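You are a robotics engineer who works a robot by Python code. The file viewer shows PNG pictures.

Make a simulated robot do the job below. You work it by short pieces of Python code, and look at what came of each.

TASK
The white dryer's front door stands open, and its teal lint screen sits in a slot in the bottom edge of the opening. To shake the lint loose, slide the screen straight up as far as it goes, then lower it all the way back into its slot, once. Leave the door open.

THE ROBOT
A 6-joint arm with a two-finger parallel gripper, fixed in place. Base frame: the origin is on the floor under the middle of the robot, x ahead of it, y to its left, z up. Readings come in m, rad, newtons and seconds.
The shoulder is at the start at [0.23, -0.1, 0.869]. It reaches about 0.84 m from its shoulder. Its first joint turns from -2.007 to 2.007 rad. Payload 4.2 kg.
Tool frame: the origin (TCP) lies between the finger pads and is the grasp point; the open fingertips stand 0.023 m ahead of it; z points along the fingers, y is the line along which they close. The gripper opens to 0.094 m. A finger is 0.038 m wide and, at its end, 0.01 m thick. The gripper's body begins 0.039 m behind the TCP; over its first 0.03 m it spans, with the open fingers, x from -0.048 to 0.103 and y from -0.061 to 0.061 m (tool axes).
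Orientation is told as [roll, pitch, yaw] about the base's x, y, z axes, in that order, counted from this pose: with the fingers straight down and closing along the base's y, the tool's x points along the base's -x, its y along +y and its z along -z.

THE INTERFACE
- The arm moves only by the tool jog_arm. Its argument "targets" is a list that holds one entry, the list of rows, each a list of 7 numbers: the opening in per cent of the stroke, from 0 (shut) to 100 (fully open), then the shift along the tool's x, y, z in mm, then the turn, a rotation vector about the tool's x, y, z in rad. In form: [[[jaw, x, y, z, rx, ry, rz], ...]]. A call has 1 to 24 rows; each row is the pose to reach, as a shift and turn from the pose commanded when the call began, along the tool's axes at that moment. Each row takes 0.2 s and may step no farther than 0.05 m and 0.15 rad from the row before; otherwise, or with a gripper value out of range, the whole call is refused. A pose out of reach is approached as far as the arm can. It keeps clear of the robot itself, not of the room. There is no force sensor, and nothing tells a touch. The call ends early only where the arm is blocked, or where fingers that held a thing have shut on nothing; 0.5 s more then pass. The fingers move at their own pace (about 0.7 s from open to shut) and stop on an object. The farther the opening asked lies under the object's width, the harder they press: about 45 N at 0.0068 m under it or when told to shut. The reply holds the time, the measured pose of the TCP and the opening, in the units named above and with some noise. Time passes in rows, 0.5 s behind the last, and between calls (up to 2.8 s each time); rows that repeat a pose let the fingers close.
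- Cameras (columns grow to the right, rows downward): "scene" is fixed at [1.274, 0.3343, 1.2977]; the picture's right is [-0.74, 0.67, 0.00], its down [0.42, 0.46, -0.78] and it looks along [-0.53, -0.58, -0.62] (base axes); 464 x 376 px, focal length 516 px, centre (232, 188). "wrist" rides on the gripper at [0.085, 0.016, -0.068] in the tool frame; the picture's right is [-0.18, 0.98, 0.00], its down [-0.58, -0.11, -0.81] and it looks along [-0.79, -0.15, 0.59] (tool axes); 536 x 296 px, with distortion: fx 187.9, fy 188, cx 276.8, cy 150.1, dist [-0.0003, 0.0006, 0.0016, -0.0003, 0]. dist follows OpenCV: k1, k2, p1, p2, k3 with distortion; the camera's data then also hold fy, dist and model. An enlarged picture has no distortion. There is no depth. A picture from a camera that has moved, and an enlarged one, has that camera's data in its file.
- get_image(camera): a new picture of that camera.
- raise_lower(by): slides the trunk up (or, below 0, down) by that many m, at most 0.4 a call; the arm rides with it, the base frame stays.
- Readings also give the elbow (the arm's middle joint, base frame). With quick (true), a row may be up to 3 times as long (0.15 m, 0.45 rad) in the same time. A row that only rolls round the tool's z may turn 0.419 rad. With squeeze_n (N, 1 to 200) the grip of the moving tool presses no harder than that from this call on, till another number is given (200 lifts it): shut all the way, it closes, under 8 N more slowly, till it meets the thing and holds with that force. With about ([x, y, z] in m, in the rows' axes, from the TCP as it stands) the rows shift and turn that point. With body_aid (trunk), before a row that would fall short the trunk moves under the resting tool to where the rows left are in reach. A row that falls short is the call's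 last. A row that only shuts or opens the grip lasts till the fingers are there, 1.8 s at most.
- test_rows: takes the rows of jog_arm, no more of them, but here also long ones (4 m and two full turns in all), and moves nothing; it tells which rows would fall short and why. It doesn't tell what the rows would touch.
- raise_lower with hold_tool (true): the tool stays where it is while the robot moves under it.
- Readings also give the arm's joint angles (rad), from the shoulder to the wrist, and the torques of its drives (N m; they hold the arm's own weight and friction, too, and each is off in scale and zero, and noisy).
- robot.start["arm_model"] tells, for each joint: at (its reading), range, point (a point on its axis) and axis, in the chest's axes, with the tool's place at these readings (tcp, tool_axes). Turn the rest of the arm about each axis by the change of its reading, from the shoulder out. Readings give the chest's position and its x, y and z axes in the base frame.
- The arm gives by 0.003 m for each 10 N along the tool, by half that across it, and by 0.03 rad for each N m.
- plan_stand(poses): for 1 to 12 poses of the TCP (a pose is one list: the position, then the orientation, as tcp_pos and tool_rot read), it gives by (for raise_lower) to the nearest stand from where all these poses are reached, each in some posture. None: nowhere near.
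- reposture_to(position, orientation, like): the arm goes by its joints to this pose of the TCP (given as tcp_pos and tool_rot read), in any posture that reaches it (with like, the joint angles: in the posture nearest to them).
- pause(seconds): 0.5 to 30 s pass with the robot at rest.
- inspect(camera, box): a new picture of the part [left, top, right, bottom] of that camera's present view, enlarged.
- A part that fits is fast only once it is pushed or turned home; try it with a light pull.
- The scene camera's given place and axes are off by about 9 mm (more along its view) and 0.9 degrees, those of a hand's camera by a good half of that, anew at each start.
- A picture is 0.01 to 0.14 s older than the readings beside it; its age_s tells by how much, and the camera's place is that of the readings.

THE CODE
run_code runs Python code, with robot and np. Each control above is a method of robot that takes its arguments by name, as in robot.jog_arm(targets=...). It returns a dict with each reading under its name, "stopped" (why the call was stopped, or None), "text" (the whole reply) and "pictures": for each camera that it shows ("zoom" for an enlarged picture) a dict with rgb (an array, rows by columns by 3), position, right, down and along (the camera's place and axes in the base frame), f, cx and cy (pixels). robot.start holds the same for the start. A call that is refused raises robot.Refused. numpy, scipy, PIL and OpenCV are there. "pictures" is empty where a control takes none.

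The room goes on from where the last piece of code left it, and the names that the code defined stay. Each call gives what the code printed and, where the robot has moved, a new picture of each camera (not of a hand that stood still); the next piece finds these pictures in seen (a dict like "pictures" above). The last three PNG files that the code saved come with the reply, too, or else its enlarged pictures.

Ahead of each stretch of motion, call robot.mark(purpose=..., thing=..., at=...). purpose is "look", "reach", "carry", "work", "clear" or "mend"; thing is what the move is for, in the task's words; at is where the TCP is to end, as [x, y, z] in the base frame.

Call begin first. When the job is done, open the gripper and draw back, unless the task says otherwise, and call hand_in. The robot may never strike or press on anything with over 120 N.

Request:
begin()

```text
The code runs in /workdir/runs/start0.
time_s: 0.0
tcp_pos: [0.5923, -0.114, 0.6943]
tool_rot: [0.001, 0.0, 0.001]
grip_width: 0.0941
joint angles: [0.037, 0.552, 0.0, 2.213, 0.0, 0.377, -0.037]
joint torques: [1.51, -16.07, -1.02, -4.19, -0.02, -0.21, -0.19]
elbow: [0.4437, -0.1068, 1.1479]
trunk travel left (down, up): [-0.464, 0.526]
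chest position: [0.2301, -0.0001, 0.8687]
chest axes: [[1.0, 0.0004, -0.0001], [-0.0004, 1.0, 0.0001], [0.0001, -0.0001, 1.0]]
at 0 s; pictures: scene, wrist
```

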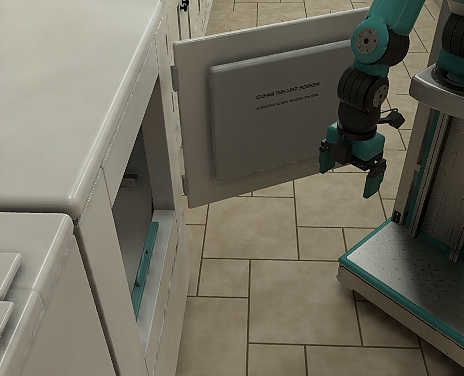

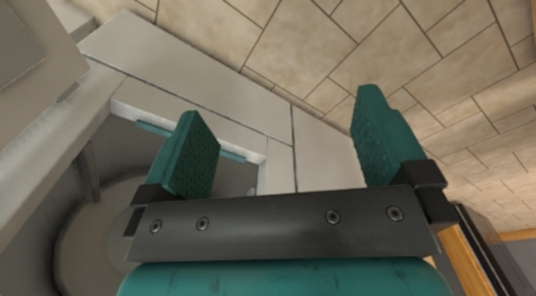

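```python
import json
s=robot.start
for k,v in s.items():
    if k!='pictures': print(k, v)
for c,p in s['pictures'].items():
    print(c,{k:(v if k!='rgb' else v.shape) for k,v in p.items()})
a=robot.inspect(camera='scene',box=[100,190,200,330])
b=robot.inspect(camera='wrist',box=[100,80,290,200])
c=robot.inspect(camera='scene',box=[60,40,260,376])
for r in (a,b,c):
    print({k:(v if k!='rgb' else v.shape) for k,v in r['pictures']['zoom'].items()})
```

```text
stopped None
text time_s: 0.0
tcp_pos: [0.5923, -0.114, 0.6943]
tool_rot: [0.001, 0.0, 0.001]
grip_width: 0.0941
joint angles: [0.037, 0.552, 0.0, 2.213, 0.0, 0.377, -0.037]
joint torques: [1.51, -16.07, -1.02, -4.19, -0.02, -0.21, -0.19]
elbow: [0.4437, -0.1068, 1.1479]
trunk travel left (down, up): [-0.464, 0.526]
chest position: [0.2301, -0.0001, 0.8687]
chest axes: [[1.0, 0.0004, -0.0001], [-0.0004, 1.0, 0.0001], [0.0001, -0.0001, 1.0]]
time_s 0.0
tcp_pos [0.5923, -0.114, 0.6943]
tool_rot [0.001, 0.0, 0.001]
grip_width 0.0941
joint angles [0.037, 0.552, 0.0, 2.213, 0.0, 0.377, -0.037]
joint torques [1.51, -16.07, -1.02, -4.19, -0.02, -0.21, -0.19]
elbow [0.4437, -0.1068, 1.1479]
trunk travel left (down, up) [-0.464, 0.526]
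chest position [0.2301, -0.0001, 0.8687]
chest axes [[1.0, 0.0004, -0.0001], [-0.0004, 1.0, 0.0001], [0.0001, -0.0001, 1.0]]
arm_model {'at': [0.0363, 0.55205, 0.0, 2.21238, 0.0, 0.37699, -0.03665], 'range': [[-1.95477, 1.95477], [-0.31416, 2.70526], [0.0, 0.0], [0.03491, 2.56563], [-1.46608, 1.46608], [-2.00713, 2.00713], [-3.00197, 3.00197]], 'point': [[0.0, -0.1, -0.0999], [0.0, -0.0999, 0.0001], [0.055, -0.1019, 0.0894], [0.2144, -0.1077, 0.2788], [0.3344, -0.1121, 0.0745], [0.3624, -0.1131, 0.0038], [0.3624, -0.1131, -0.0662]], 'axis': [[0.0001, -0.0001, -1.0], [0.0363, 0.9993, -0.0001], [0.0, 0.0, 0.0], [0.0363, 0.9993, -0.0001], [-0.9291, 0.0337, -0.3682], [0.0363, 0.9993, 0.0], [0.0001, 0.0, -1.0]], 'slides': [False, False, False, False, False, False, False], 'tcp': [0.3624, -0.1131, -0.1732], 'tool_axes': [[-1.0, -0.0004, -0.0001], [-0.0004, 1.0, 0.0], [0.0001, 0.0, -1.0]]}
scene {'position': array([1.274 , 0.3343, 1.2977]), 'right': array([-0.7428,  0.6696,  0.    ]), 'down': array([ 0.4154,  0.4609, -0.7842]), 'along': array([-0.5251, -0.5825, -0.6205]), 'f': 516.5, 'cx': 232.0, 'cy': 188.0, 'age_s': 0.05, 'rgb': (376, 464, 3)}
wrist {'position': array([ 0.508 , -0.0974,  0.7638]), 'right': array([ 1.844e-01,  9.829e-01, -8.000e-04]), 'down': array([ 0.5814, -0.1084,  0.8064]), 'along': array([ 0.7924, -0.1491, -0.5915]), 'f': 187.9, 'cx': 276.8, 'cy': 150.1, 'fy': 188.0, 'dist': array([-0.0003,  0.0006,  0.0016, -0.0003,  0.    ]), 'model': 'radial', 'age_s': 0.032, 'rgb': (296, 536, 3)}
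{'position': array([1.274 , 0.3343, 1.2977]), 'right': array([-0.7428,  0.6696,  0.    ]), 'down': array([ 0.4154,  0.4609, -0.7842]), 'along': array([-0.5251, -0.5825, -0.6205]), 'f': 1387.2, 'cx': 452.2, 'cy': -5.4, 'age_s': 0.05, 'rgb': (376, 464, 3)}
{'position': array([ 0.508 , -0.0974,  0.7638]), 'right': array([ 1.844e-01,  9.829e-01, -8.000e-04]), 'down': array([ 0.5814, -0.1084,  0.8064]), 'along': array([ 0.7924, -0.1491, -0.5915]), 'f': 459.0, 'cx': 467.6, 'cy': 171.8, 'age_s': 0.032, 'rgb': (294, 536, 3)}
{'position': array([1.274 , 0.3343, 1.2977]), 'right': array([-0.7428,  0.6696,  0.    ]), 'down': array([ 0.4154,  0.4609, -0.7842]), 'along': array([-0.5251, -0.5825, -0.6205]), 'f': 578.0, 'cx': 259.6, 'cy': 165.6, 'age_s': 0.05, 'rgb': (376, 464, 3)}
at 0 s; pictures: 002_zoom.png, 003_zoom.png, 004_zoom.png
```

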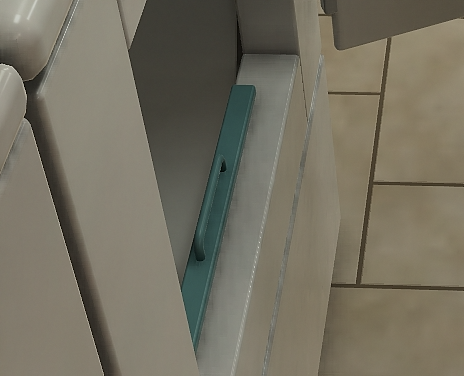

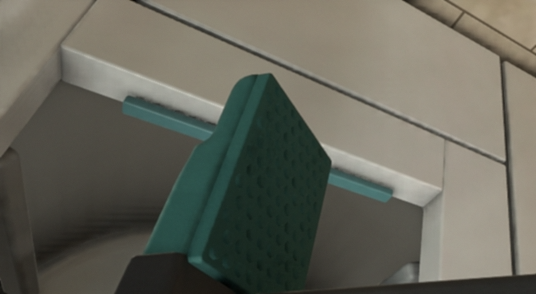

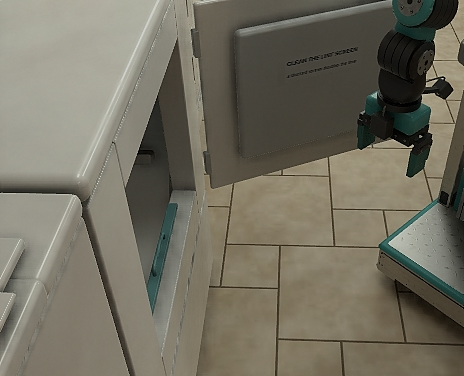

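```python
from PIL import Image
import cv2
Z={}
def zoom(name,cam,box,scale=2):
    r=robot.inspect(camera=cam,box=box)['pictures']['zoom']
    Z[name]=r
    im=Image.fromarray(r['rgb'].astype(np.uint8))
    im=im.resize((im.width*scale,im.height*scale),Image.BICUBIC)
    im.save(name+'.png')
    print(name,{k:(v if k!='rgb' else v.shape) for k,v in r.items() if k in('f','cx','cy','rgb')})
    return r
zoom('s1','scene',[105,205,195,300])
zoom('s2','scene',[90,270,200,376])
zoom('w1','wrist',[90,70,300,210])
```

```text
s1 {'f': 2044.4, 'cx': 556.5, 'cy': -67.3, 'rgb': (376, 464, 3)}
s2 {'f': 1832.2, 'cx': 540.6, 'cy': -290.9, 'rgb': (376, 464, 3)}
w1 {'f': 393.5, 'cx': 439.2, 'cy': 168.3, 'rgb': (294, 536, 3)}
at 0 s; pictures: s1.png, s2.png, w1.png
```

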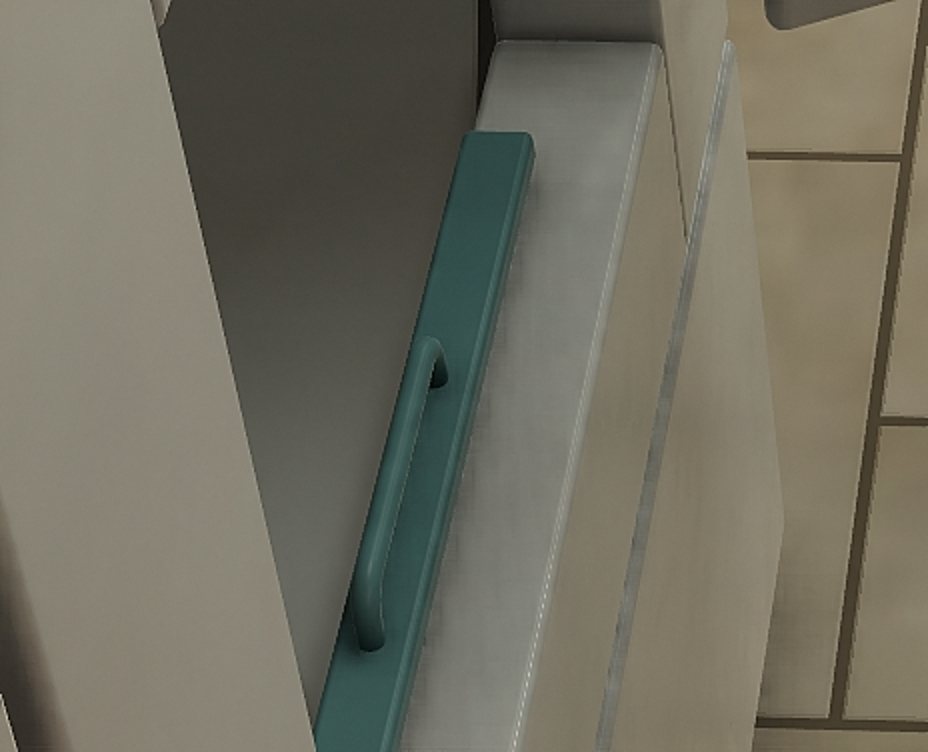

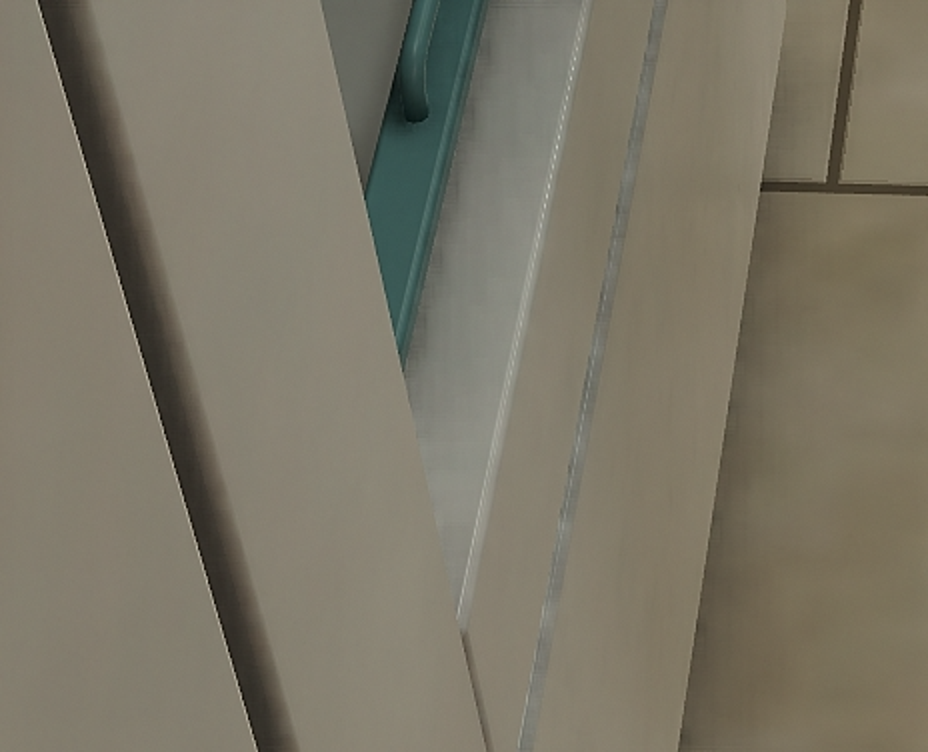

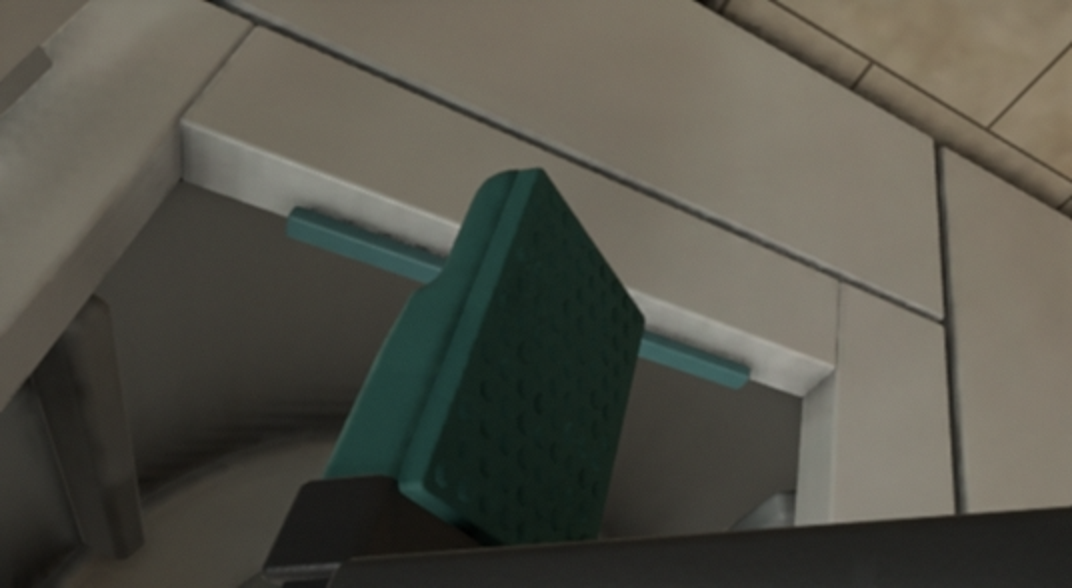

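```python
def ray(p,u,v,scale=2):
    u=(u+0.5)/scale-0.5; v=(v+0.5)/scale-0.5
    d=p['along']+p['right']*(u-p['cx'])/p['f']+p['down']*(v-p['cy'])/p.get('fy',p['f'])
    return np.array(p['position']),d/np.linalg.norm(d)
def tri(*rays):
    A=np.zeros((3,3));b=np.zeros(3)
    for o,d in rays:
        M=np.eye(3)-np.outer(d,d);A+=M;b+=M@o
    x=np.linalg.solve(A,b)
    return x,[round(float(np.linalg.norm(np.cross(x-o,d))),4) for o,d in rays]
def onz(r,z):
    o,d=r;return o+d*(z-o[2])/d[2]
def proj(p,x,scale=2):
    q=np.array(x)-p['position'];z=q@p['along']
    return np.array([(p['cx']+p['f']*(q@p['right'])/z+0.5)*scale-0.5,(p['cy']+p.get('fy',p['f'])*(q@p['down'])/z+0.5)*scale-0.5])
np.set_printoptions(precision=4,suppress=True)
print('far front',tri(ray(Z['s1'],660,45),ray(Z['w1'],182,120)))
print('far back',tri(ray(Z['s1'],497,42),ray(Z['w1'],181,180)))
print('near front',tri(ray(Z['s2'],462,628),ray(Z['w1'],835,367)))
print('screen far front',tri(ray(Z['s1'],530,133),ray(Z['w1'],290,220)))
print('screen far back',tri(ray(Z['s1'],467,131),ray(Z['w1'],288,236)))
zoom('s3','scene',[70,30,230,230])
zoom('s4','scene',[160,0,400,220])
zoom('w2','wrist',[0,0,330,296])
```

```text
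far front (array([ 0.7061, -0.5167,  0.4206]), [0.0011, 0.0011])
far back (array([ 0.7434, -0.5565,  0.4189]), [0.0004, 0.0004])
near front (array([ 1.0091, -0.2217,  0.4106]), [0.0065, 0.0065])
screen far front (array([ 0.7704, -0.4983,  0.4351]), [0.0004, 0.0004])
screen far back (array([ 0.7838, -0.5134,  0.4332]), [0.0002, 0.0002])
s3 {'f': 971.1, 'cx': 386.2, 'cy': 297.0, 'rgb': (376, 464, 3)}
s4 {'f': 882.8, 'cx': 150.0, 'cy': 321.3, 'rgb': (376, 464, 3)}
w2 {'f': 186.4, 'cx': 274.2, 'cy': 149.3, 'rgb': (294, 536, 3)}
at 0 s; pictures: s3.png, s4.png, w2.png
```

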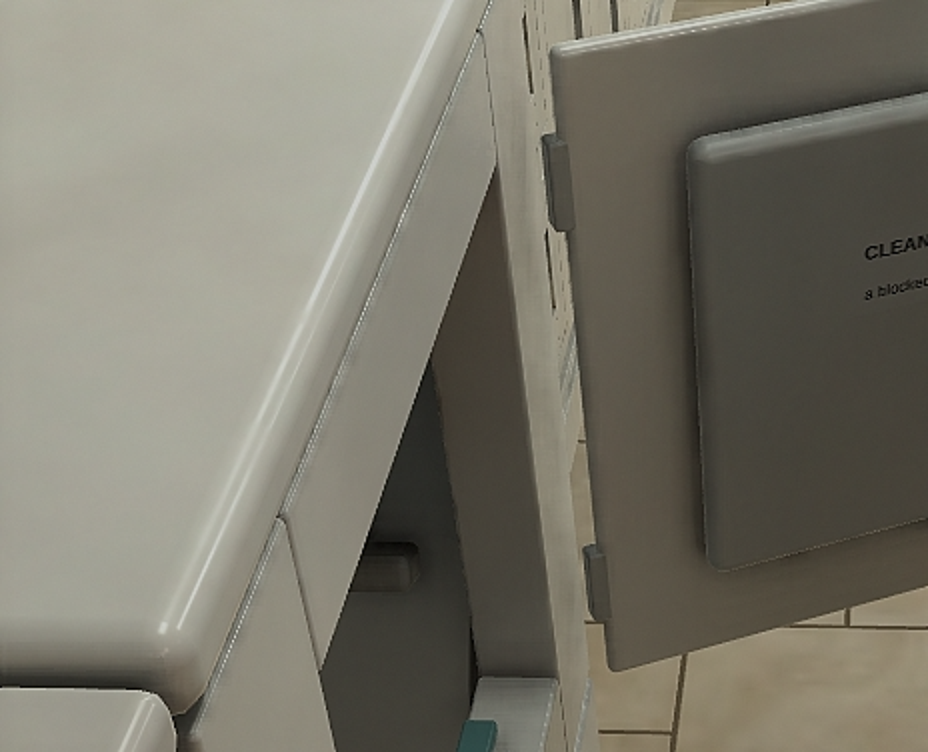

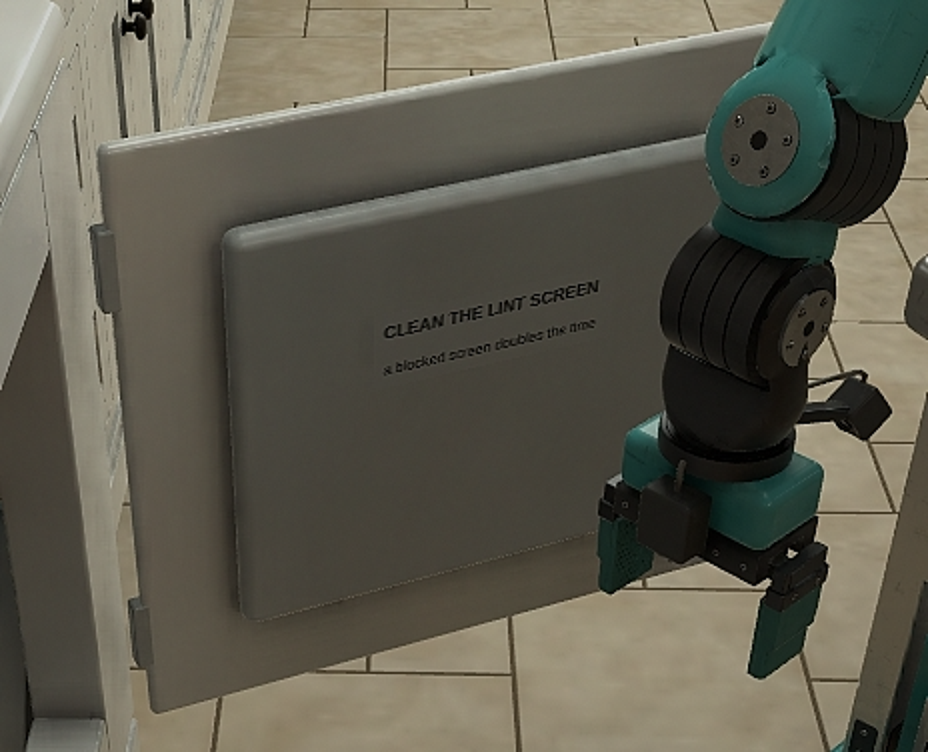

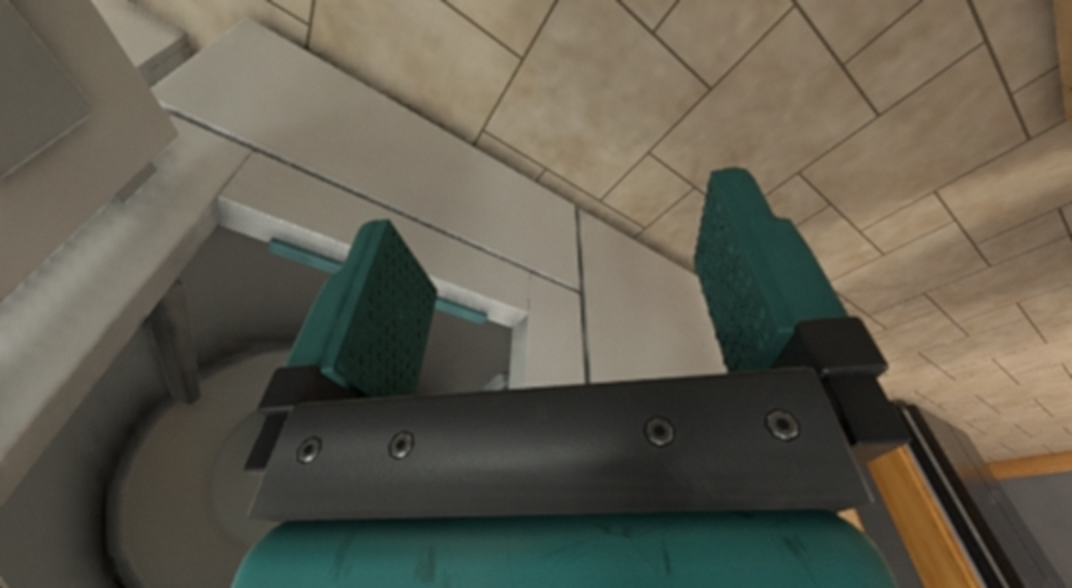

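```python
zs=0.419
A=onz(ray(Z['s1'],660,45),zs);B=onz(ray(Z['s2'],462,628),zs);print(A,B,np.degrees(np.arctan2(*(B-A)[[1,0]])),np.linalg.norm(B-A))
A2=onz(ray(Z['w1'],182,120),zs);B2=onz(ray(Z['w1'],835,367),zs);print(A2,B2,np.degrees(np.arctan2(*(B2-A2)[[1,0]])),np.linalg.norm(B2-A2))
eu=(B-A)/np.linalg.norm(B-A); en=np.array([eu[1],-eu[0],0]); ez=np.array([0,0,1.])
def D(x): x=np.array(x)-A; return np.array([x@eu,x@en,x[2]+zs])
def onplane(r,p0,n):
    o,d=r;return o+d*((p0-o)@n)/(d@n)
for nm,(u,v) in dict(topfar=(497,170),topnear=(320,670),seamfar=(481,32),seamnear=(282,517),doortop=(553,48),doorbot=(610,670)).items():
    x=onplane(ray(Z['s3'],u,v),A,en);print(nm,x,D(x))
print('far top via side plane',D(onplane(ray(Z['s3'],497,170),A,eu)),D(onplane(ray(Z['s3'],320,670),B,eu)))
for nm,(u,v) in dict(foot1=(438,381),foot2=(371,644),ff=(530,133),fb=(467,131)).items():
    x=onz(ray(Z['s1'],u,v),0.433);print(nm,x,D(x))
for nm,(u,v) in dict(a=(290,220),b=(288,236),c=(748,378),d=(740,388)).items():
    x=onz(ray(Z['w1'],u,v),0.433);print(nm,x,D(x))
f1=onz(ray(Z['s1'],438,381),0.433);f2=onz(ray(Z['s1'],371,644),0.433)
print(D(onplane(ray(Z['s1'],431,348),f1,eu)),D(onplane(ray(Z['s1'],365,595),f2,eu)))
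print(D(onplane(ray(Z['s1'],399,470),f1,en)))
zoom('s5','scene',[125,235,165,295])
zoom('s6','scene',[300,60,420,210])
zoom('s7','scene',[260,0,464,376])
```

```text
[ 0.7044 -0.5199  0.419 ] [ 1.0118 -0.209   0.419 ] 45.324286852626386 0.4372339208073369
[ 0.7067 -0.517   0.419 ] [ 1.0024 -0.2253  0.419 ] 44.60436680417886 0.41533180890693616
topfar [ 0.7327 -0.4912  0.8214] [0.0403 0.     0.8214]
topnear [ 1.0291 -0.1915  0.8228] [ 0.4618 -0.      0.8228]
seamfar [ 0.7377 -0.4861  0.9025] [0.0475 0.     0.9025]
seamnear [ 1.0352 -0.1853  0.9002] [0.4706 0.     0.9002]
doortop [ 0.5807 -0.6449  0.8008] [-0.1758  0.      0.8008]
doorbot [ 0.5391 -0.687   0.2267] [-0.235  -0.      0.2267]
far top via side plane [-0.      0.0081  0.8015] [0.4372 0.0088 0.8014]
foot1 [ 0.8532 -0.4291  0.433 ] [0.1692 0.042  0.433 ]
foot2 [ 0.9244 -0.3581  0.433 ] [0.2698 0.0428 0.433 ]
ff [ 0.7694 -0.4998  0.433 ] [0.06   0.0321 0.433 ]
fb [ 0.7836 -0.5138  0.433 ] [0.06   0.0521 0.433 ]
a [ 0.7723 -0.5015  0.433 ] [0.0608 0.0354 0.433 ]
b [ 0.7839 -0.5133  0.433 ] [0.0606 0.0519 0.433 ]
c [ 0.9848 -0.289   0.433 ] [0.3614 0.0371 0.433 ]
d [ 0.9972 -0.2996  0.433 ] [0.3626 0.0534 0.433 ]
[0.1692 0.0427 0.4466] [0.2698 0.0421 0.453 ]
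[0.2214 0.042  0.4507]
s5 {'f': 3236.9, 'cx': 777.2, 'cy': -294.5, 'rgb': (376, 464, 3)}
s6 {'f': 1294.8, 'cx': -88.9, 'cy': 320.9, 'rgb': (376, 464, 3)}
s7 {'f': 516.5, 'cx': 232.0, 'cy': 188.0, 'rgb': (376, 464, 3)}
at 0 s; pictures: s5.png, s6.png, s7.png
```

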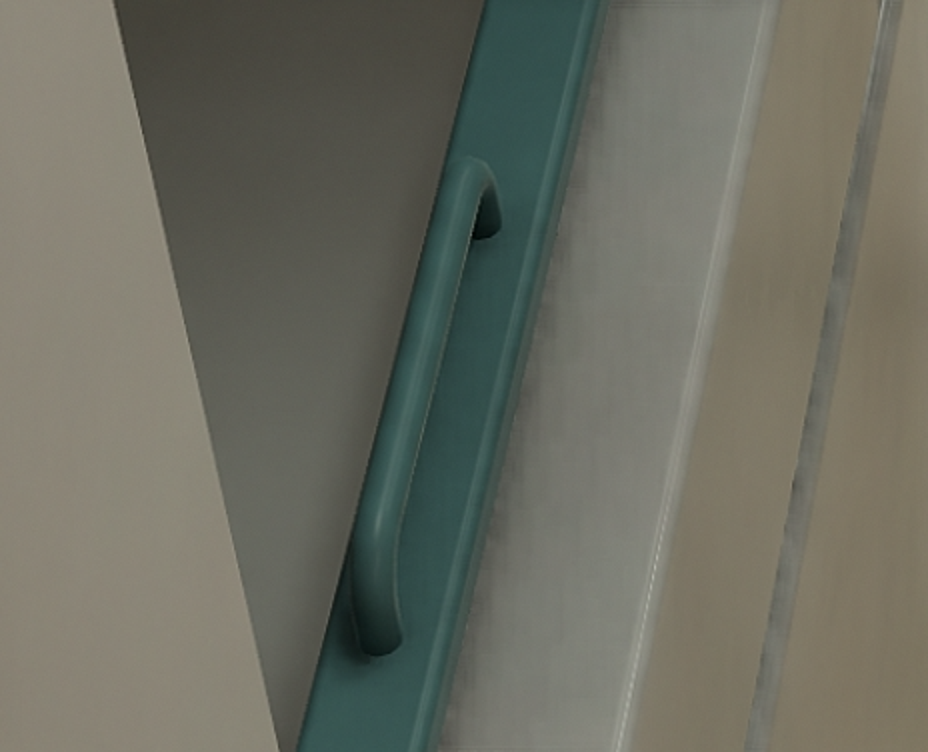

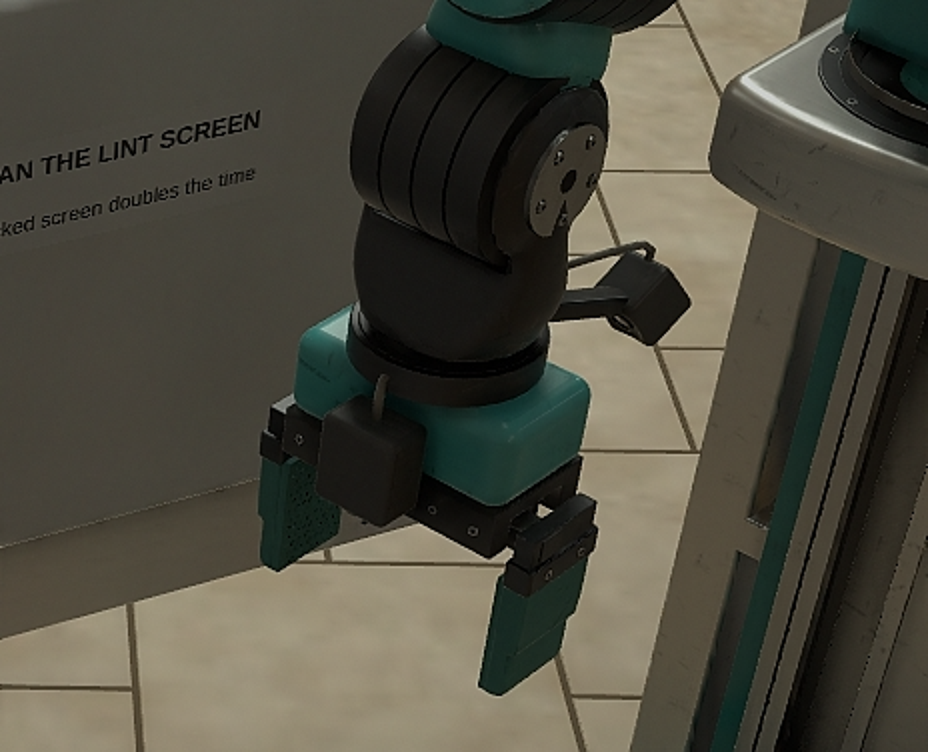

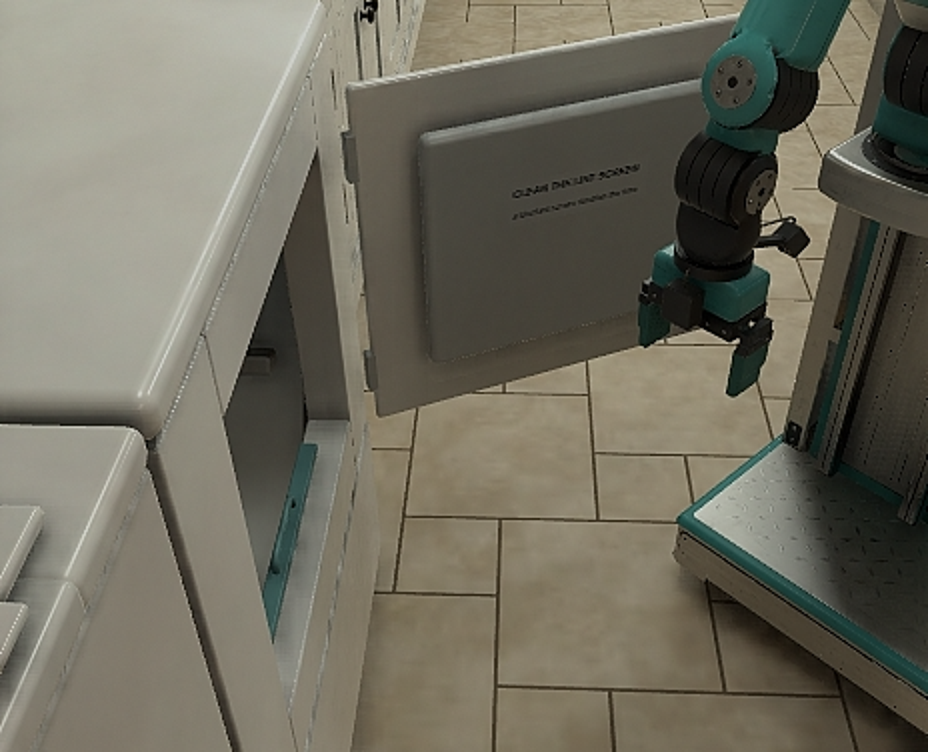

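```python
from scipy.spatial.transform import Rotation as Rot
from scipy.optimize import least_squares
def adj(p,dp,dr):
    R=Rot.from_rotvec(dr).as_matrix();q=dict(p)
    q['position']=p['position']+dp
    for k in('right','down','along'): q[k]=R@p[k]
    return q
R0=np.diag([-1.,1,-1])
def Rt(rot): return Rot.from_euler('xyz',rot).as_matrix()@R0
def rpy(R): return Rot.from_matrix(R@R0.T).as_euler('xyz')
tcp0=np.array(s['tcp_pos']);Rs=Rt(s['tool_rot'])
for nm,pt in dict(a=(-0.019,0.047,0.023),b=(0.019,0.047,0.023),a2=(-0.019,0.057,0.023),c=(-0.019,-0.047,0.023),d=(0.019,-0.047,0.023)).items():
    x=tcp0+Rs@np.array(pt);print(nm,proj(Z['s6'],x),proj(Z['w2'],x),proj(Z['w1'],x))
# model: cx,cy,zs,yaw,W,H,T, capL, capn0, capn1, caph
def frame(m):
    eu=np.array([np.cos(m[3]),np.sin(m[3]),0]);en=np.array([eu[1],-eu[0],0])
    return lambda u,n,h: np.array([m[0],m[1],m[2]])+u*eu+n*en+h*ez
def res(x):
    m=x[:11];P=frame(m);W,H,T,L,n0,n1,ch=m[4:11]
    S=lambda k:adj(Z[k],x[11:14],x[14:17]);Wc=lambda k:adj(Z[k],x[17:20],x[20:23])
    r=[]
    def o(c,X,uv,sg): r.extend((proj(c,X)-np.array(uv))/sg)
    o(S('s1'),P(-W/2,0,0),(662,43),3);o(S('s1'),P(-W/2,T,0),(496,41),3);o(S('s2'),P(W/2,0,0),(463,628),4)
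    o(S('s3'),P(-W/2,0,H),(497,170),3);o(S('s3'),P(W/2,0,H),(320,670),3)
    o(S('s1'),P(-L/2,n0,ch),(531,132),3);o(S('s1'),P(-L/2,n1,ch),(466,131),3)
    o(Wc('w1'),P(-W/2,0,0),(182,120),2);o(Wc('w1'),P(-W/2,T,0),(181,180),2);o(Wc('w1'),P(W/2,0,0),(835,367),2);o(Wc('w1'),P(W/2,T,0),(803,397),2)
    o(Wc('w1'),P(-L/2,n0,ch),(289,220),3);o(Wc('w1'),P(-L/2,n1,ch),(287,236),3);o(Wc('w1'),P(L/2,n0,ch),(749,379),3);o(Wc('w1'),P(L/2,n1,ch),(740,389),3)
    mid=(onz(ray(S('s1'),438,381),m[2]+ch)+onz(ray(S('s1'),371,642),m[2]+ch))/2
    r.extend((mid-P(0,(n0+n1)/2,ch))[:2]/0.001)
    r.extend(x[11:14]/0.007);r.extend(x[14:17]/0.011);r.extend(x[17:20]/0.0035);r.extend(x[20:23]/0.006)
    return np.array(r)
x0=np.r_[0.855,-0.37,0.419,0.785,0.42,0.38,0.055,0.3,0.032,0.052,0.012,np.zeros(12)]
sol=least_squares(res,x0);X0=sol.x;print(X0,np.sqrt(np.diag(np.linalg.inv(sol.jac.T@sol.jac))),sol.cost)
P=frame(X0);S=lambda k:adj(Z[k],X0[11:14],X0[14:17]);Wc=lambda k:adj(Z[k],X0[17:20],X0[20:23])
print('door bottom hinge corner',tri(ray(S('s4'),153,712),ray(Wc('w2'),177,133)))
hb=tri(ray(S('s4'),153,712),ray(Wc('w2'),177,133))[0]
e=onz(ray(S('s4'),700,567),hb[2]);dd=(e-hb)/np.linalg.norm(e-hb);print(e,dd,hb+0.53*dd)
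for z in (0.70,0.73,0.76): print('shelf',onz(ray(S('s6'),722,95),z),onz(ray(S('s6'),840,15),z))
eu=P(1,0,0)-P(0,0,0);en=P(0,1,0)-P(0,0,0)
def Rg(t):
    z=np.sin(t)*en-np.cos(t)*ez;x=-eu;return np.c_[x,np.cross(z,x),z]
bar=P(0,(X0[8]+X0[9])/2,X0[10]+0.019);print('bar',bar)
for t in (25,30,35,40):
    R=Rg(np.radians(t));g=bar-0.014*R[:,2]
    print(t,robot.plan_stand(poses=[list(map(float,np.r_[g+dz*ez,rpy(R)])) for dz in(0,0.1,0.2)])['text'])
```

```text
a [419.4172 724.8696] [687.4244 248.7508] [1171.332   230.8103]
b [481.1206 681.8835] [702.5839 153.0246] [1203.3347   28.7274]
a2 [441.0182 737.71  ] [717.1041 245.0789] [1233.9875  223.0586]
c [228.3686 611.3035] [438.3183 279.5701] [645.4563 295.8714]
d [290.4904 572.7405] [386.9813 203.5149] [537.0813 135.3148]
[ 0.8734 -0.3847  0.4003  0.7866  0.4401  0.3905  0.0554  0.3185  0.0328
  0.0532  0.0154  0.0041 -0.0034 -0.0032 -0.0081 -0.02   -0.0007 -0.001
  0.0009  0.0008 -0.0006  0.0018  0.0034] [0.0043 0.0064 0.0064 0.0068 0.0045 0.004  0.0013 0.0036 0.0012 0.0013
 0.0011 0.0064 0.0055 0.0062 0.0042 0.003  0.0065 0.0034 0.0033 0.0034
 0.0052 0.0053 0.0052] 5.48140205848972
door bottom hinge corner (array([ 0.6578, -0.5619,  0.3575]), [0.0015, 0.0015])
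[ 0.1805 -0.3832  0.3575] [-0.9365  0.3506  0.    ] [ 0.1614 -0.3761  0.3575]
shelf [ 0.1844 -0.2408  0.7   ] [ 0.0646 -0.2485  0.7   ]
shelf [ 0.2396 -0.2119  0.73  ] [ 0.1258 -0.2192  0.73  ]
shelf [ 0.2948 -0.1831  0.76  ] [ 0.1871 -0.19    0.76  ]
bar [ 0.9038 -0.415   0.4348]
25 by: None
30 by: None
35 by: None
40 by: None
at 0 s; pictures: scene, wrist
```

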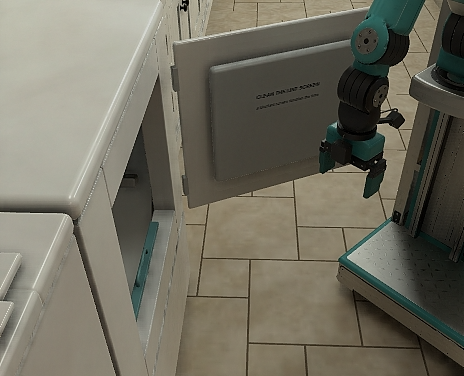

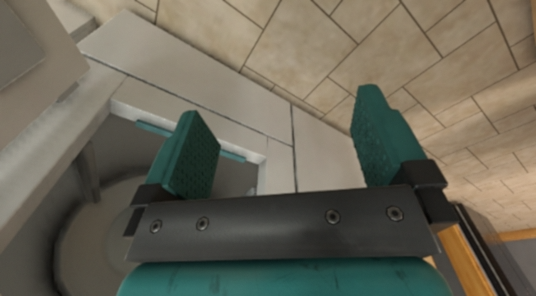

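```python
zoom('s8','scene',[312,135,392,205])
zoom('w3','wrist',[130,95,250,215])
zoom('w4','wrist',[330,70,460,200])
```

```text
s8 {'f': 2774.5, 'cx': -412.6, 'cy': 284.7, 'rgb': (376, 464, 3)}
w3 {'f': 459.3, 'cx': 480.1, 'cy': 135.1, 'rgb': (294, 536, 3)}
w4 {'f': 423.4, 'cx': 1.3, 'cy': 181.3, 'rgb': (294, 536, 3)}
at 0 s; pictures: s8.png, w3.png, w4.png
```

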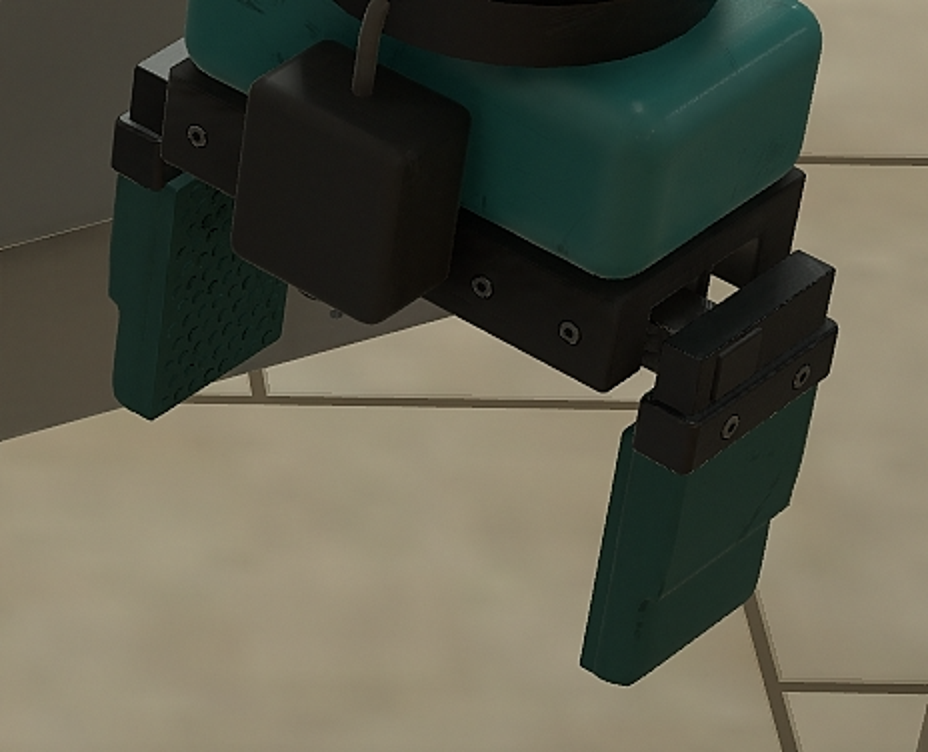

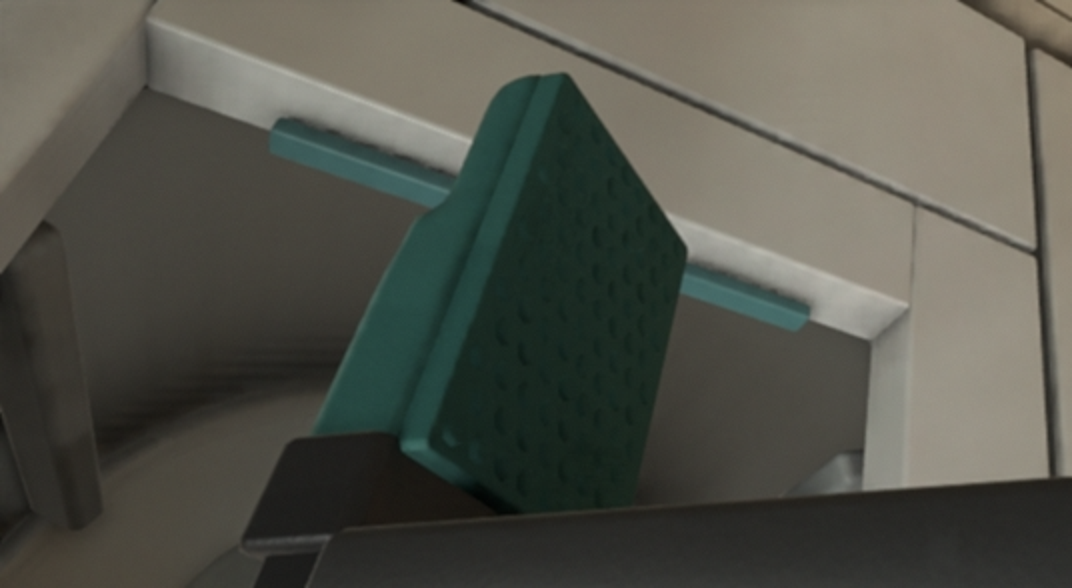

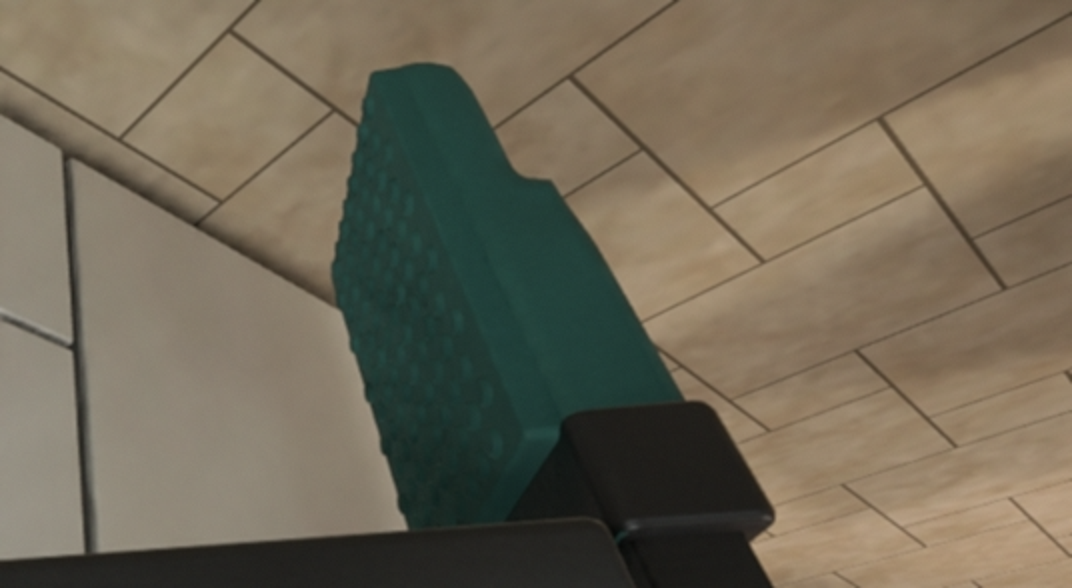

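```python
def wcam(p,R,x):  # wrist offsets are fixed in the tool frame
    return adj(p,R@x[17:20],R@x[20:23])
def res(x,extra=None):
    m=x[:11];P=frame(m);W,H,T,L,n0,n1,ch=m[4:11]
    S=lambda k:adj(Z[k],x[11:14],x[14:17]);Wc=lambda k:wcam(Z[k],Rs,x)
    r=[]
    def o(c,X,uv,sg): r.extend((proj(c,X)-np.array(uv))/sg)
    o(S('s1'),P(-W/2,0,0),(662,43),3);o(S('s1'),P(-W/2,T,0),(496,41),3);o(S('s2'),P(W/2,0,0),(463,628),4)
    o(S('s3'),P(-W/2,0,H),(497,170),3);o(S('s3'),P(W/2,0,H),(320,670),3)
    o(S('s1'),P(-L/2,n0,ch),(531,132),3);o(S('s1'),P(-L/2,n1,ch),(466,131),3)
    o(Wc('w1'),P(-W/2,0,0),(182,120),2);o(Wc('w1'),P(-W/2,T,0),(181,180),2);o(Wc('w1'),P(W/2,0,0),(835,367),2);o(Wc('w1'),P(W/2,T,0),(803,397),2)
    o(Wc('w1'),P(-L/2,n0,ch),(289,220),4);o(Wc('w1'),P(-L/2,n1,ch),(287,236),3);o(Wc('w1'),P(L/2,n0,ch),(749,379),3);o(Wc('w1'),P(L/2,n1,ch),(740,389),3)
    mid=(onz(ray(S('s1'),438,381),m[2]+ch)+onz(ray(S('s1'),371,642),m[2]+ch))/2
    r.extend((mid-P(0,(n0+n1)/2,ch))[:2]/0.001)
    fw,ft,fb=x[23:26];g=0.047
    Tp=lambda *a:tcp0+Rs@np.array(a)
    o(Wc('w3'),Tp(fw,-g,ft),(566,73),4);o(Wc('w3'),Tp(-fw,-g,ft),(687,250),4);o(Wc('w3'),Tp(fw,-g,fb),(428,445),5)
    o(Wc('w4'),Tp(fw,g,ft),(372,73),4);o(Wc('w4'),Tp(-fw,g,ft),(334,270),4);o(Wc('w4'),Tp(fw,g,fb),(527,437),5)
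    o(S('s8'),Tp(-fw,g,ft),(581,664),5);o(S('s8'),Tp(-fw,-g,ft),(155,419),5);o(S('s8'),Tp(fw,-g,ft),(281,337),5)
    r.extend([(fw-0.019)/0.001,(ft-0.023)/0.0007,(fb+0.023)/0.005])
    r.extend(x[11:14]/0.008);r.extend(x[14:17]/0.012);r.extend(x[17:20]/0.004);r.extend(x[20:23]/0.007)
    if extra: r.extend(extra(x))
    return np.array(r)
sol=least_squares(res,np.r_[X0,0.019,0.023,-0.023]);X1=sol.x;print(X1,np.sqrt(np.diag(np.linalg.inv(sol.jac.T@sol.jac))),sol.cost);print(np.round(sol.fun,1))
def floor(p):
    xs=np.arange(0.2,1.2,0.0015);ys=np.arange(-0.9,0.3,0.0015)
    XX,YY=np.meshgrid(xs,ys);Q=np.stack([XX,YY,0*XX],-1)-p['position']
    z=Q@p['along'];u=p['cx']+p['f']*(Q@p['right'])/z;v=p['cy']+p['f']*(Q@p['down'])/z
    return cv2.remap(p['rgb'].astype(np.uint8),u.astype(np.float32),v.astype(np.float32),cv2.INTER_CUBIC)
fa=floor(adj(Z['s7'],X1[11:14],X1[14:17]));fb_=floor(wcam(Z['w2'],Rs,X1))
Image.fromarray(np.hstack([fa,((fa.astype(int)+fb_)//2).astype(np.uint8)])).save('floor.png')
```

```text
[ 0.8721 -0.3868  0.3957  0.7865  0.4386  0.3907  0.0553  0.3176  0.0326
  0.0531  0.0153  0.001  -0.0085 -0.007  -0.0055 -0.0207 -0.0001  0.0007
 -0.0013  0.0052  0.0014  0.0018 -0.0022  0.0179  0.0229 -0.0274] [0.0024 0.0028 0.0038 0.0054 0.0031 0.0035 0.0012 0.0027 0.0012 0.0012
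 0.0011 0.0053 0.0046 0.0053 0.0031 0.0028 0.0051 0.0006 0.0005 0.001
 0.0026 0.0052 0.0042 0.0003 0.0007 0.0009] 9.507158219198377
[-0.   0.6  0.3  0.2 -0.4 -0.4  0.3 -1.   0.2  0.8 -0.3  0.2  0.1  0.1
 -0.8  0.3  0.8  0.4  0.6  0.1 -0.3 -0.2 -0.1 -0.8 -0.2 -0.   0.3 -0.4
 -0.5  0.   0.4  0.4  0.4  0.1  0.3 -0.6 -0.3  0.  -0.  -0.4 -0.1  1.
 -0.1 -0.2 -0.7 -0.9  0.4  0.3  0.3  0.6 -1.1 -0.2 -0.9  0.1 -1.1 -0.9
 -0.5 -1.7 -0.   0.2 -0.3  1.3  0.2  0.3 -0.3]
at 0 s; pictures: floor.png
```

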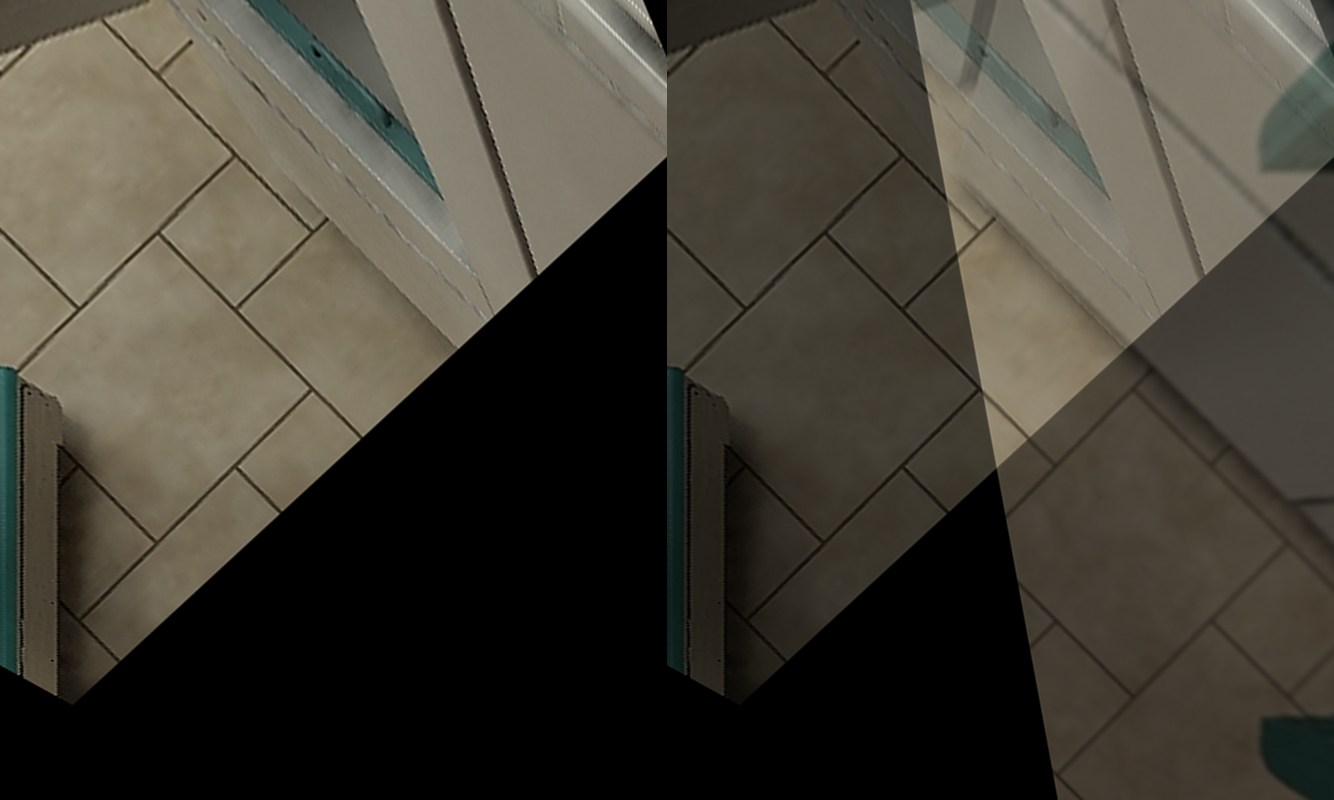

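```python
am=s['arm_model'];q0=np.array(am['at']);rng=np.array(am['range']);pts=np.array(am['point']);axs=np.array(am['axis'])
ch0=np.array(s['chest position']);CA=np.array(s['chest axes']).T
def fk(q,cz):
    R=np.eye(3);t=np.zeros(3);J=[]
    for i in range(7):
        J.append((CA@(R@pts[i]+t)+[ch0[0],ch0[1],cz],CA@R@axs[i]))
        if i==2: continue
        Ri=Rot.from_rotvec(axs[i]*(q[i]-q0[i])).as_matrix()
        t=t+R@(pts[i]-Ri@pts[i]);R=R@Ri
    return CA@(R@np.array(am['tcp'])+t)+[ch0[0],ch0[1],cz],CA@R@np.array(am['tool_axes']).T,J
idx=[0,1,3,4,5,6]
def ik(p,R,cz,qi=None):
    qi=np.array([0.3,1.1,0,0.9,0,0.3,0]) if qi is None else np.array(qi)
    def f(v):
        q=np.zeros(7);q[idx]=v;a,b,_=fk(q,cz)
        return np.r_[a-p,0.2*Rot.from_matrix(b@R.T).as_rotvec()]
    so=least_squares(f,np.clip(qi[idx],rng[idx,0]+1e-4,rng[idx,1]-1e-4),bounds=(rng[idx,0],rng[idx,1]))
    q=np.zeros(7);q[idx]=so.x;return q,np.linalg.norm(so.fun)
P=frame(X1);eu=P(1,0,0)-P(0,0,0);en=P(0,1,0)-P(0,0,0)
bar=P(0,(X1[8]+X1[9])/2,X1[10]+0.02);print(bar)
S=lambda k:adj(Z[k],X1[11:14],X1[14:17])
def Dm(x): x=np.array(x)-P(0,0,0);return np.array([x@eu,x@en,x[2]])
zc=P(0,0,X1[10])[2]
f1=onz(ray(S('s5'),481,227),zc);f2=onz(ray(S('s5'),379,640),zc);print('feet',Dm(f1),Dm(f2))
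for uv in [(484,0),(298,751),(598,0),(423,751)]: print('cap edge',Dm(onz(ray(S('s5'),*uv),zc)))
for uv in [(448,250),(392,470)]: print('bar',Dm(onplane(ray(S('s5'),*uv),(f1+f2)/2,en)))
for t in (25,30,35,40,45,50):
    R=Rg(np.radians(t));g=bar-0.014*R[:,2]
    ok=[]
    for cz in np.arange(0.30,0.85,0.02):
        q,e=ik(g,R,cz)
        if e<3e-4: ok.append((round(cz,2),q))
    print(t,[o[0] for o in ok][:1],[o[0] for o in ok][-1:], ok[len(ok)//2] if ok else ik(g,R,0.6))
```

```text
[ 0.9024 -0.417   0.431 ]
feet [-0.0496  0.0433  0.0153] [0.0505 0.0433 0.0153]
cap edge [-0.1103  0.0537  0.0153]
cap edge [0.0756 0.0526 0.0153]
cap edge [-0.111   0.0314  0.0153]
cap edge [0.0749 0.0309 0.0153]
bar [-0.0274  0.0433  0.0323]
bar [0.0264 0.0433 0.0327]
25 [] [] (array([ 0.3667,  1.4465,  0.    ,  0.2564,  0.3111,  0.9953, -1.4545]), np.float64(0.005554711939235453))
30 [np.float64(0.54)] [np.float64(0.68)] (np.float64(0.62), array([ 0.3587,  1.369 ,  0.    ,  0.5085,  0.2889,  0.7588, -1.3979]))
35 [np.float64(0.46)] [np.float64(0.74)] (np.float64(0.6), array([ 0.3489,  1.2561,  0.    ,  0.7152,  0.2946,  0.5841, -1.3721]))
40 [np.float64(0.4)] [np.float64(0.78)] (np.float64(0.6), array([ 0.3384,  1.2131,  0.    ,  0.8436,  0.3086,  0.4185, -1.3483]))
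45 [np.float64(0.36)] [np.float64(0.78)] (np.float64(0.58), array([ 0.327 ,  1.1528,  0.    ,  0.9457,  0.3328,  0.2957, -1.336 ]))
50 [np.float64(0.32)] [np.float64(0.8)] (np.float64(0.56), array([ 0.3156,  1.1037,  0.    ,  1.0265,  0.36  ,  0.183 , -1.3242]))
at 0 s; pictures: none, as the robot has not moved
```

```python
LOG=[]
def show(r,tag=''):
    LOG.append((tag,{k:v for k,v in r.items() if k not in('pictures','text')}))
    print(tag,'t',r['time_s'],'stopped',r['stopped'],'tcp',r['tcp_pos'],'rot',r['tool_rot'],'w',r['grip_width'],'\n   q',r['joint angles'],'tau',r['joint torques'],'chest',r['chest position'])
def mkrows(pc,Rc,poses):
    return [[float(j)]+[float(v) for v in 1000*Rc.T@(p-pc)]+[float(v) for v in Rot.from_matrix(Rc.T@R).as_rotvec()] for j,p,R in poses]
def line(pc,Rc,p,R,j0,j1,n):
    rv=Rot.from_matrix(Rc.T@R).as_rotvec();out=[]
    for k in range(1,n+1):
        a=k/n;a=a*a*(3-2*a)
        out.append((j0+(j1-j0)*a,pc+(p-pc)*a,Rc@Rot.from_rotvec(rv*a).as_matrix()))
    return out
tilt=np.radians(35);RG=Rg(tilt);pre=bar-0.065*RG[:,2]
print('pre',pre,ik(pre,RG,0.679))
robot.mark(purpose='reach',thing='teal lint screen',at=[float(v) for v in bar-0.014*RG[:,2]])
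r=robot.raise_lower(by=-0.19);show(r,'lower')
pc=np.array(r['tcp_pos']);Rc=Rt(r['tool_rot'])
rows=mkrows(pc,Rc,line(pc,Rc,pre,RG,100,34,15))
tr=robot.test_rows(targets=[rows]);print(tr['text'])
```

```text
pre [ 0.876  -0.3907  0.4842] (array([ 0.331 ,  1.2001,  0.    ,  0.9671,  0.2764,  0.3984, -1.3003]), np.float64(8.682144165831804e-12))
lower t 2.9 stopped None tcp [0.5927, -0.1133, 0.5052] rot [0.001, 0.0, 0.001] w 0.0941 
   q [0.037, 0.552, 0.0, 2.211, 0.0, 0.379, -0.038] tau [1.54, -15.1, -0.84, -3.86, 0.02, -0.23, -0.18] chest [0.2301, -0.0011, 0.679]
every row is in reach
at 3 s; pictures: scene, wrist
```

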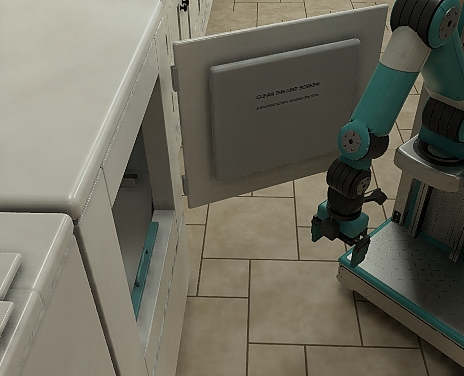

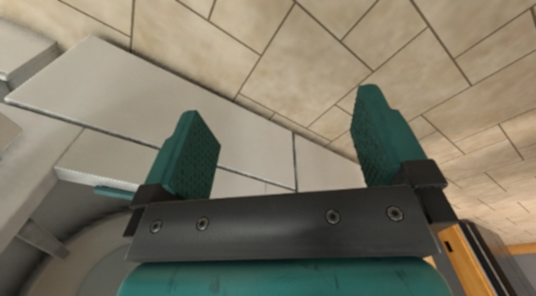

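```python
Z['w5']=robot.inspect(camera='wrist',box=[30,120,170,220])['pictures']['zoom']
r=robot.jog_arm(targets=[rows]);show(r,'pre');rpre=r
pc=pre.copy();Rc=RG.copy()
zoom('w6','wrist',[150,20,400,210])
zoom('s9','scene',[100,190,200,300])
zoom('w7','wrist',[0,0,536,296])
```

```text
pre t 6.3 stopped None tcp [0.8735, -0.392, 0.4863] rot [-0.613, -0.002, 0.786] w 0.032 
   q [0.332, 1.192, 0.0, 0.979, 0.274, 0.393, -1.299] tau [1.3, -27.1, -1.27, -7.28, 0.34, -0.94, -0.15] chest [0.2301, -0.0012, 0.679]
w6 {'f': 289.8, 'cx': 270.5, 'cy': 201.3, 'rgb': (294, 536, 3)}
s9 {'f': 1765.6, 'cx': 512.3, 'cy': -6.8, 'rgb': (376, 464, 3)}
w7 {'f': 186.2, 'cx': 274.0, 'cy': 149.5, 'rgb': (294, 536, 3)}
at 6 s; pictures: scene, wrist, w6.png, s9.png, w7.png
```

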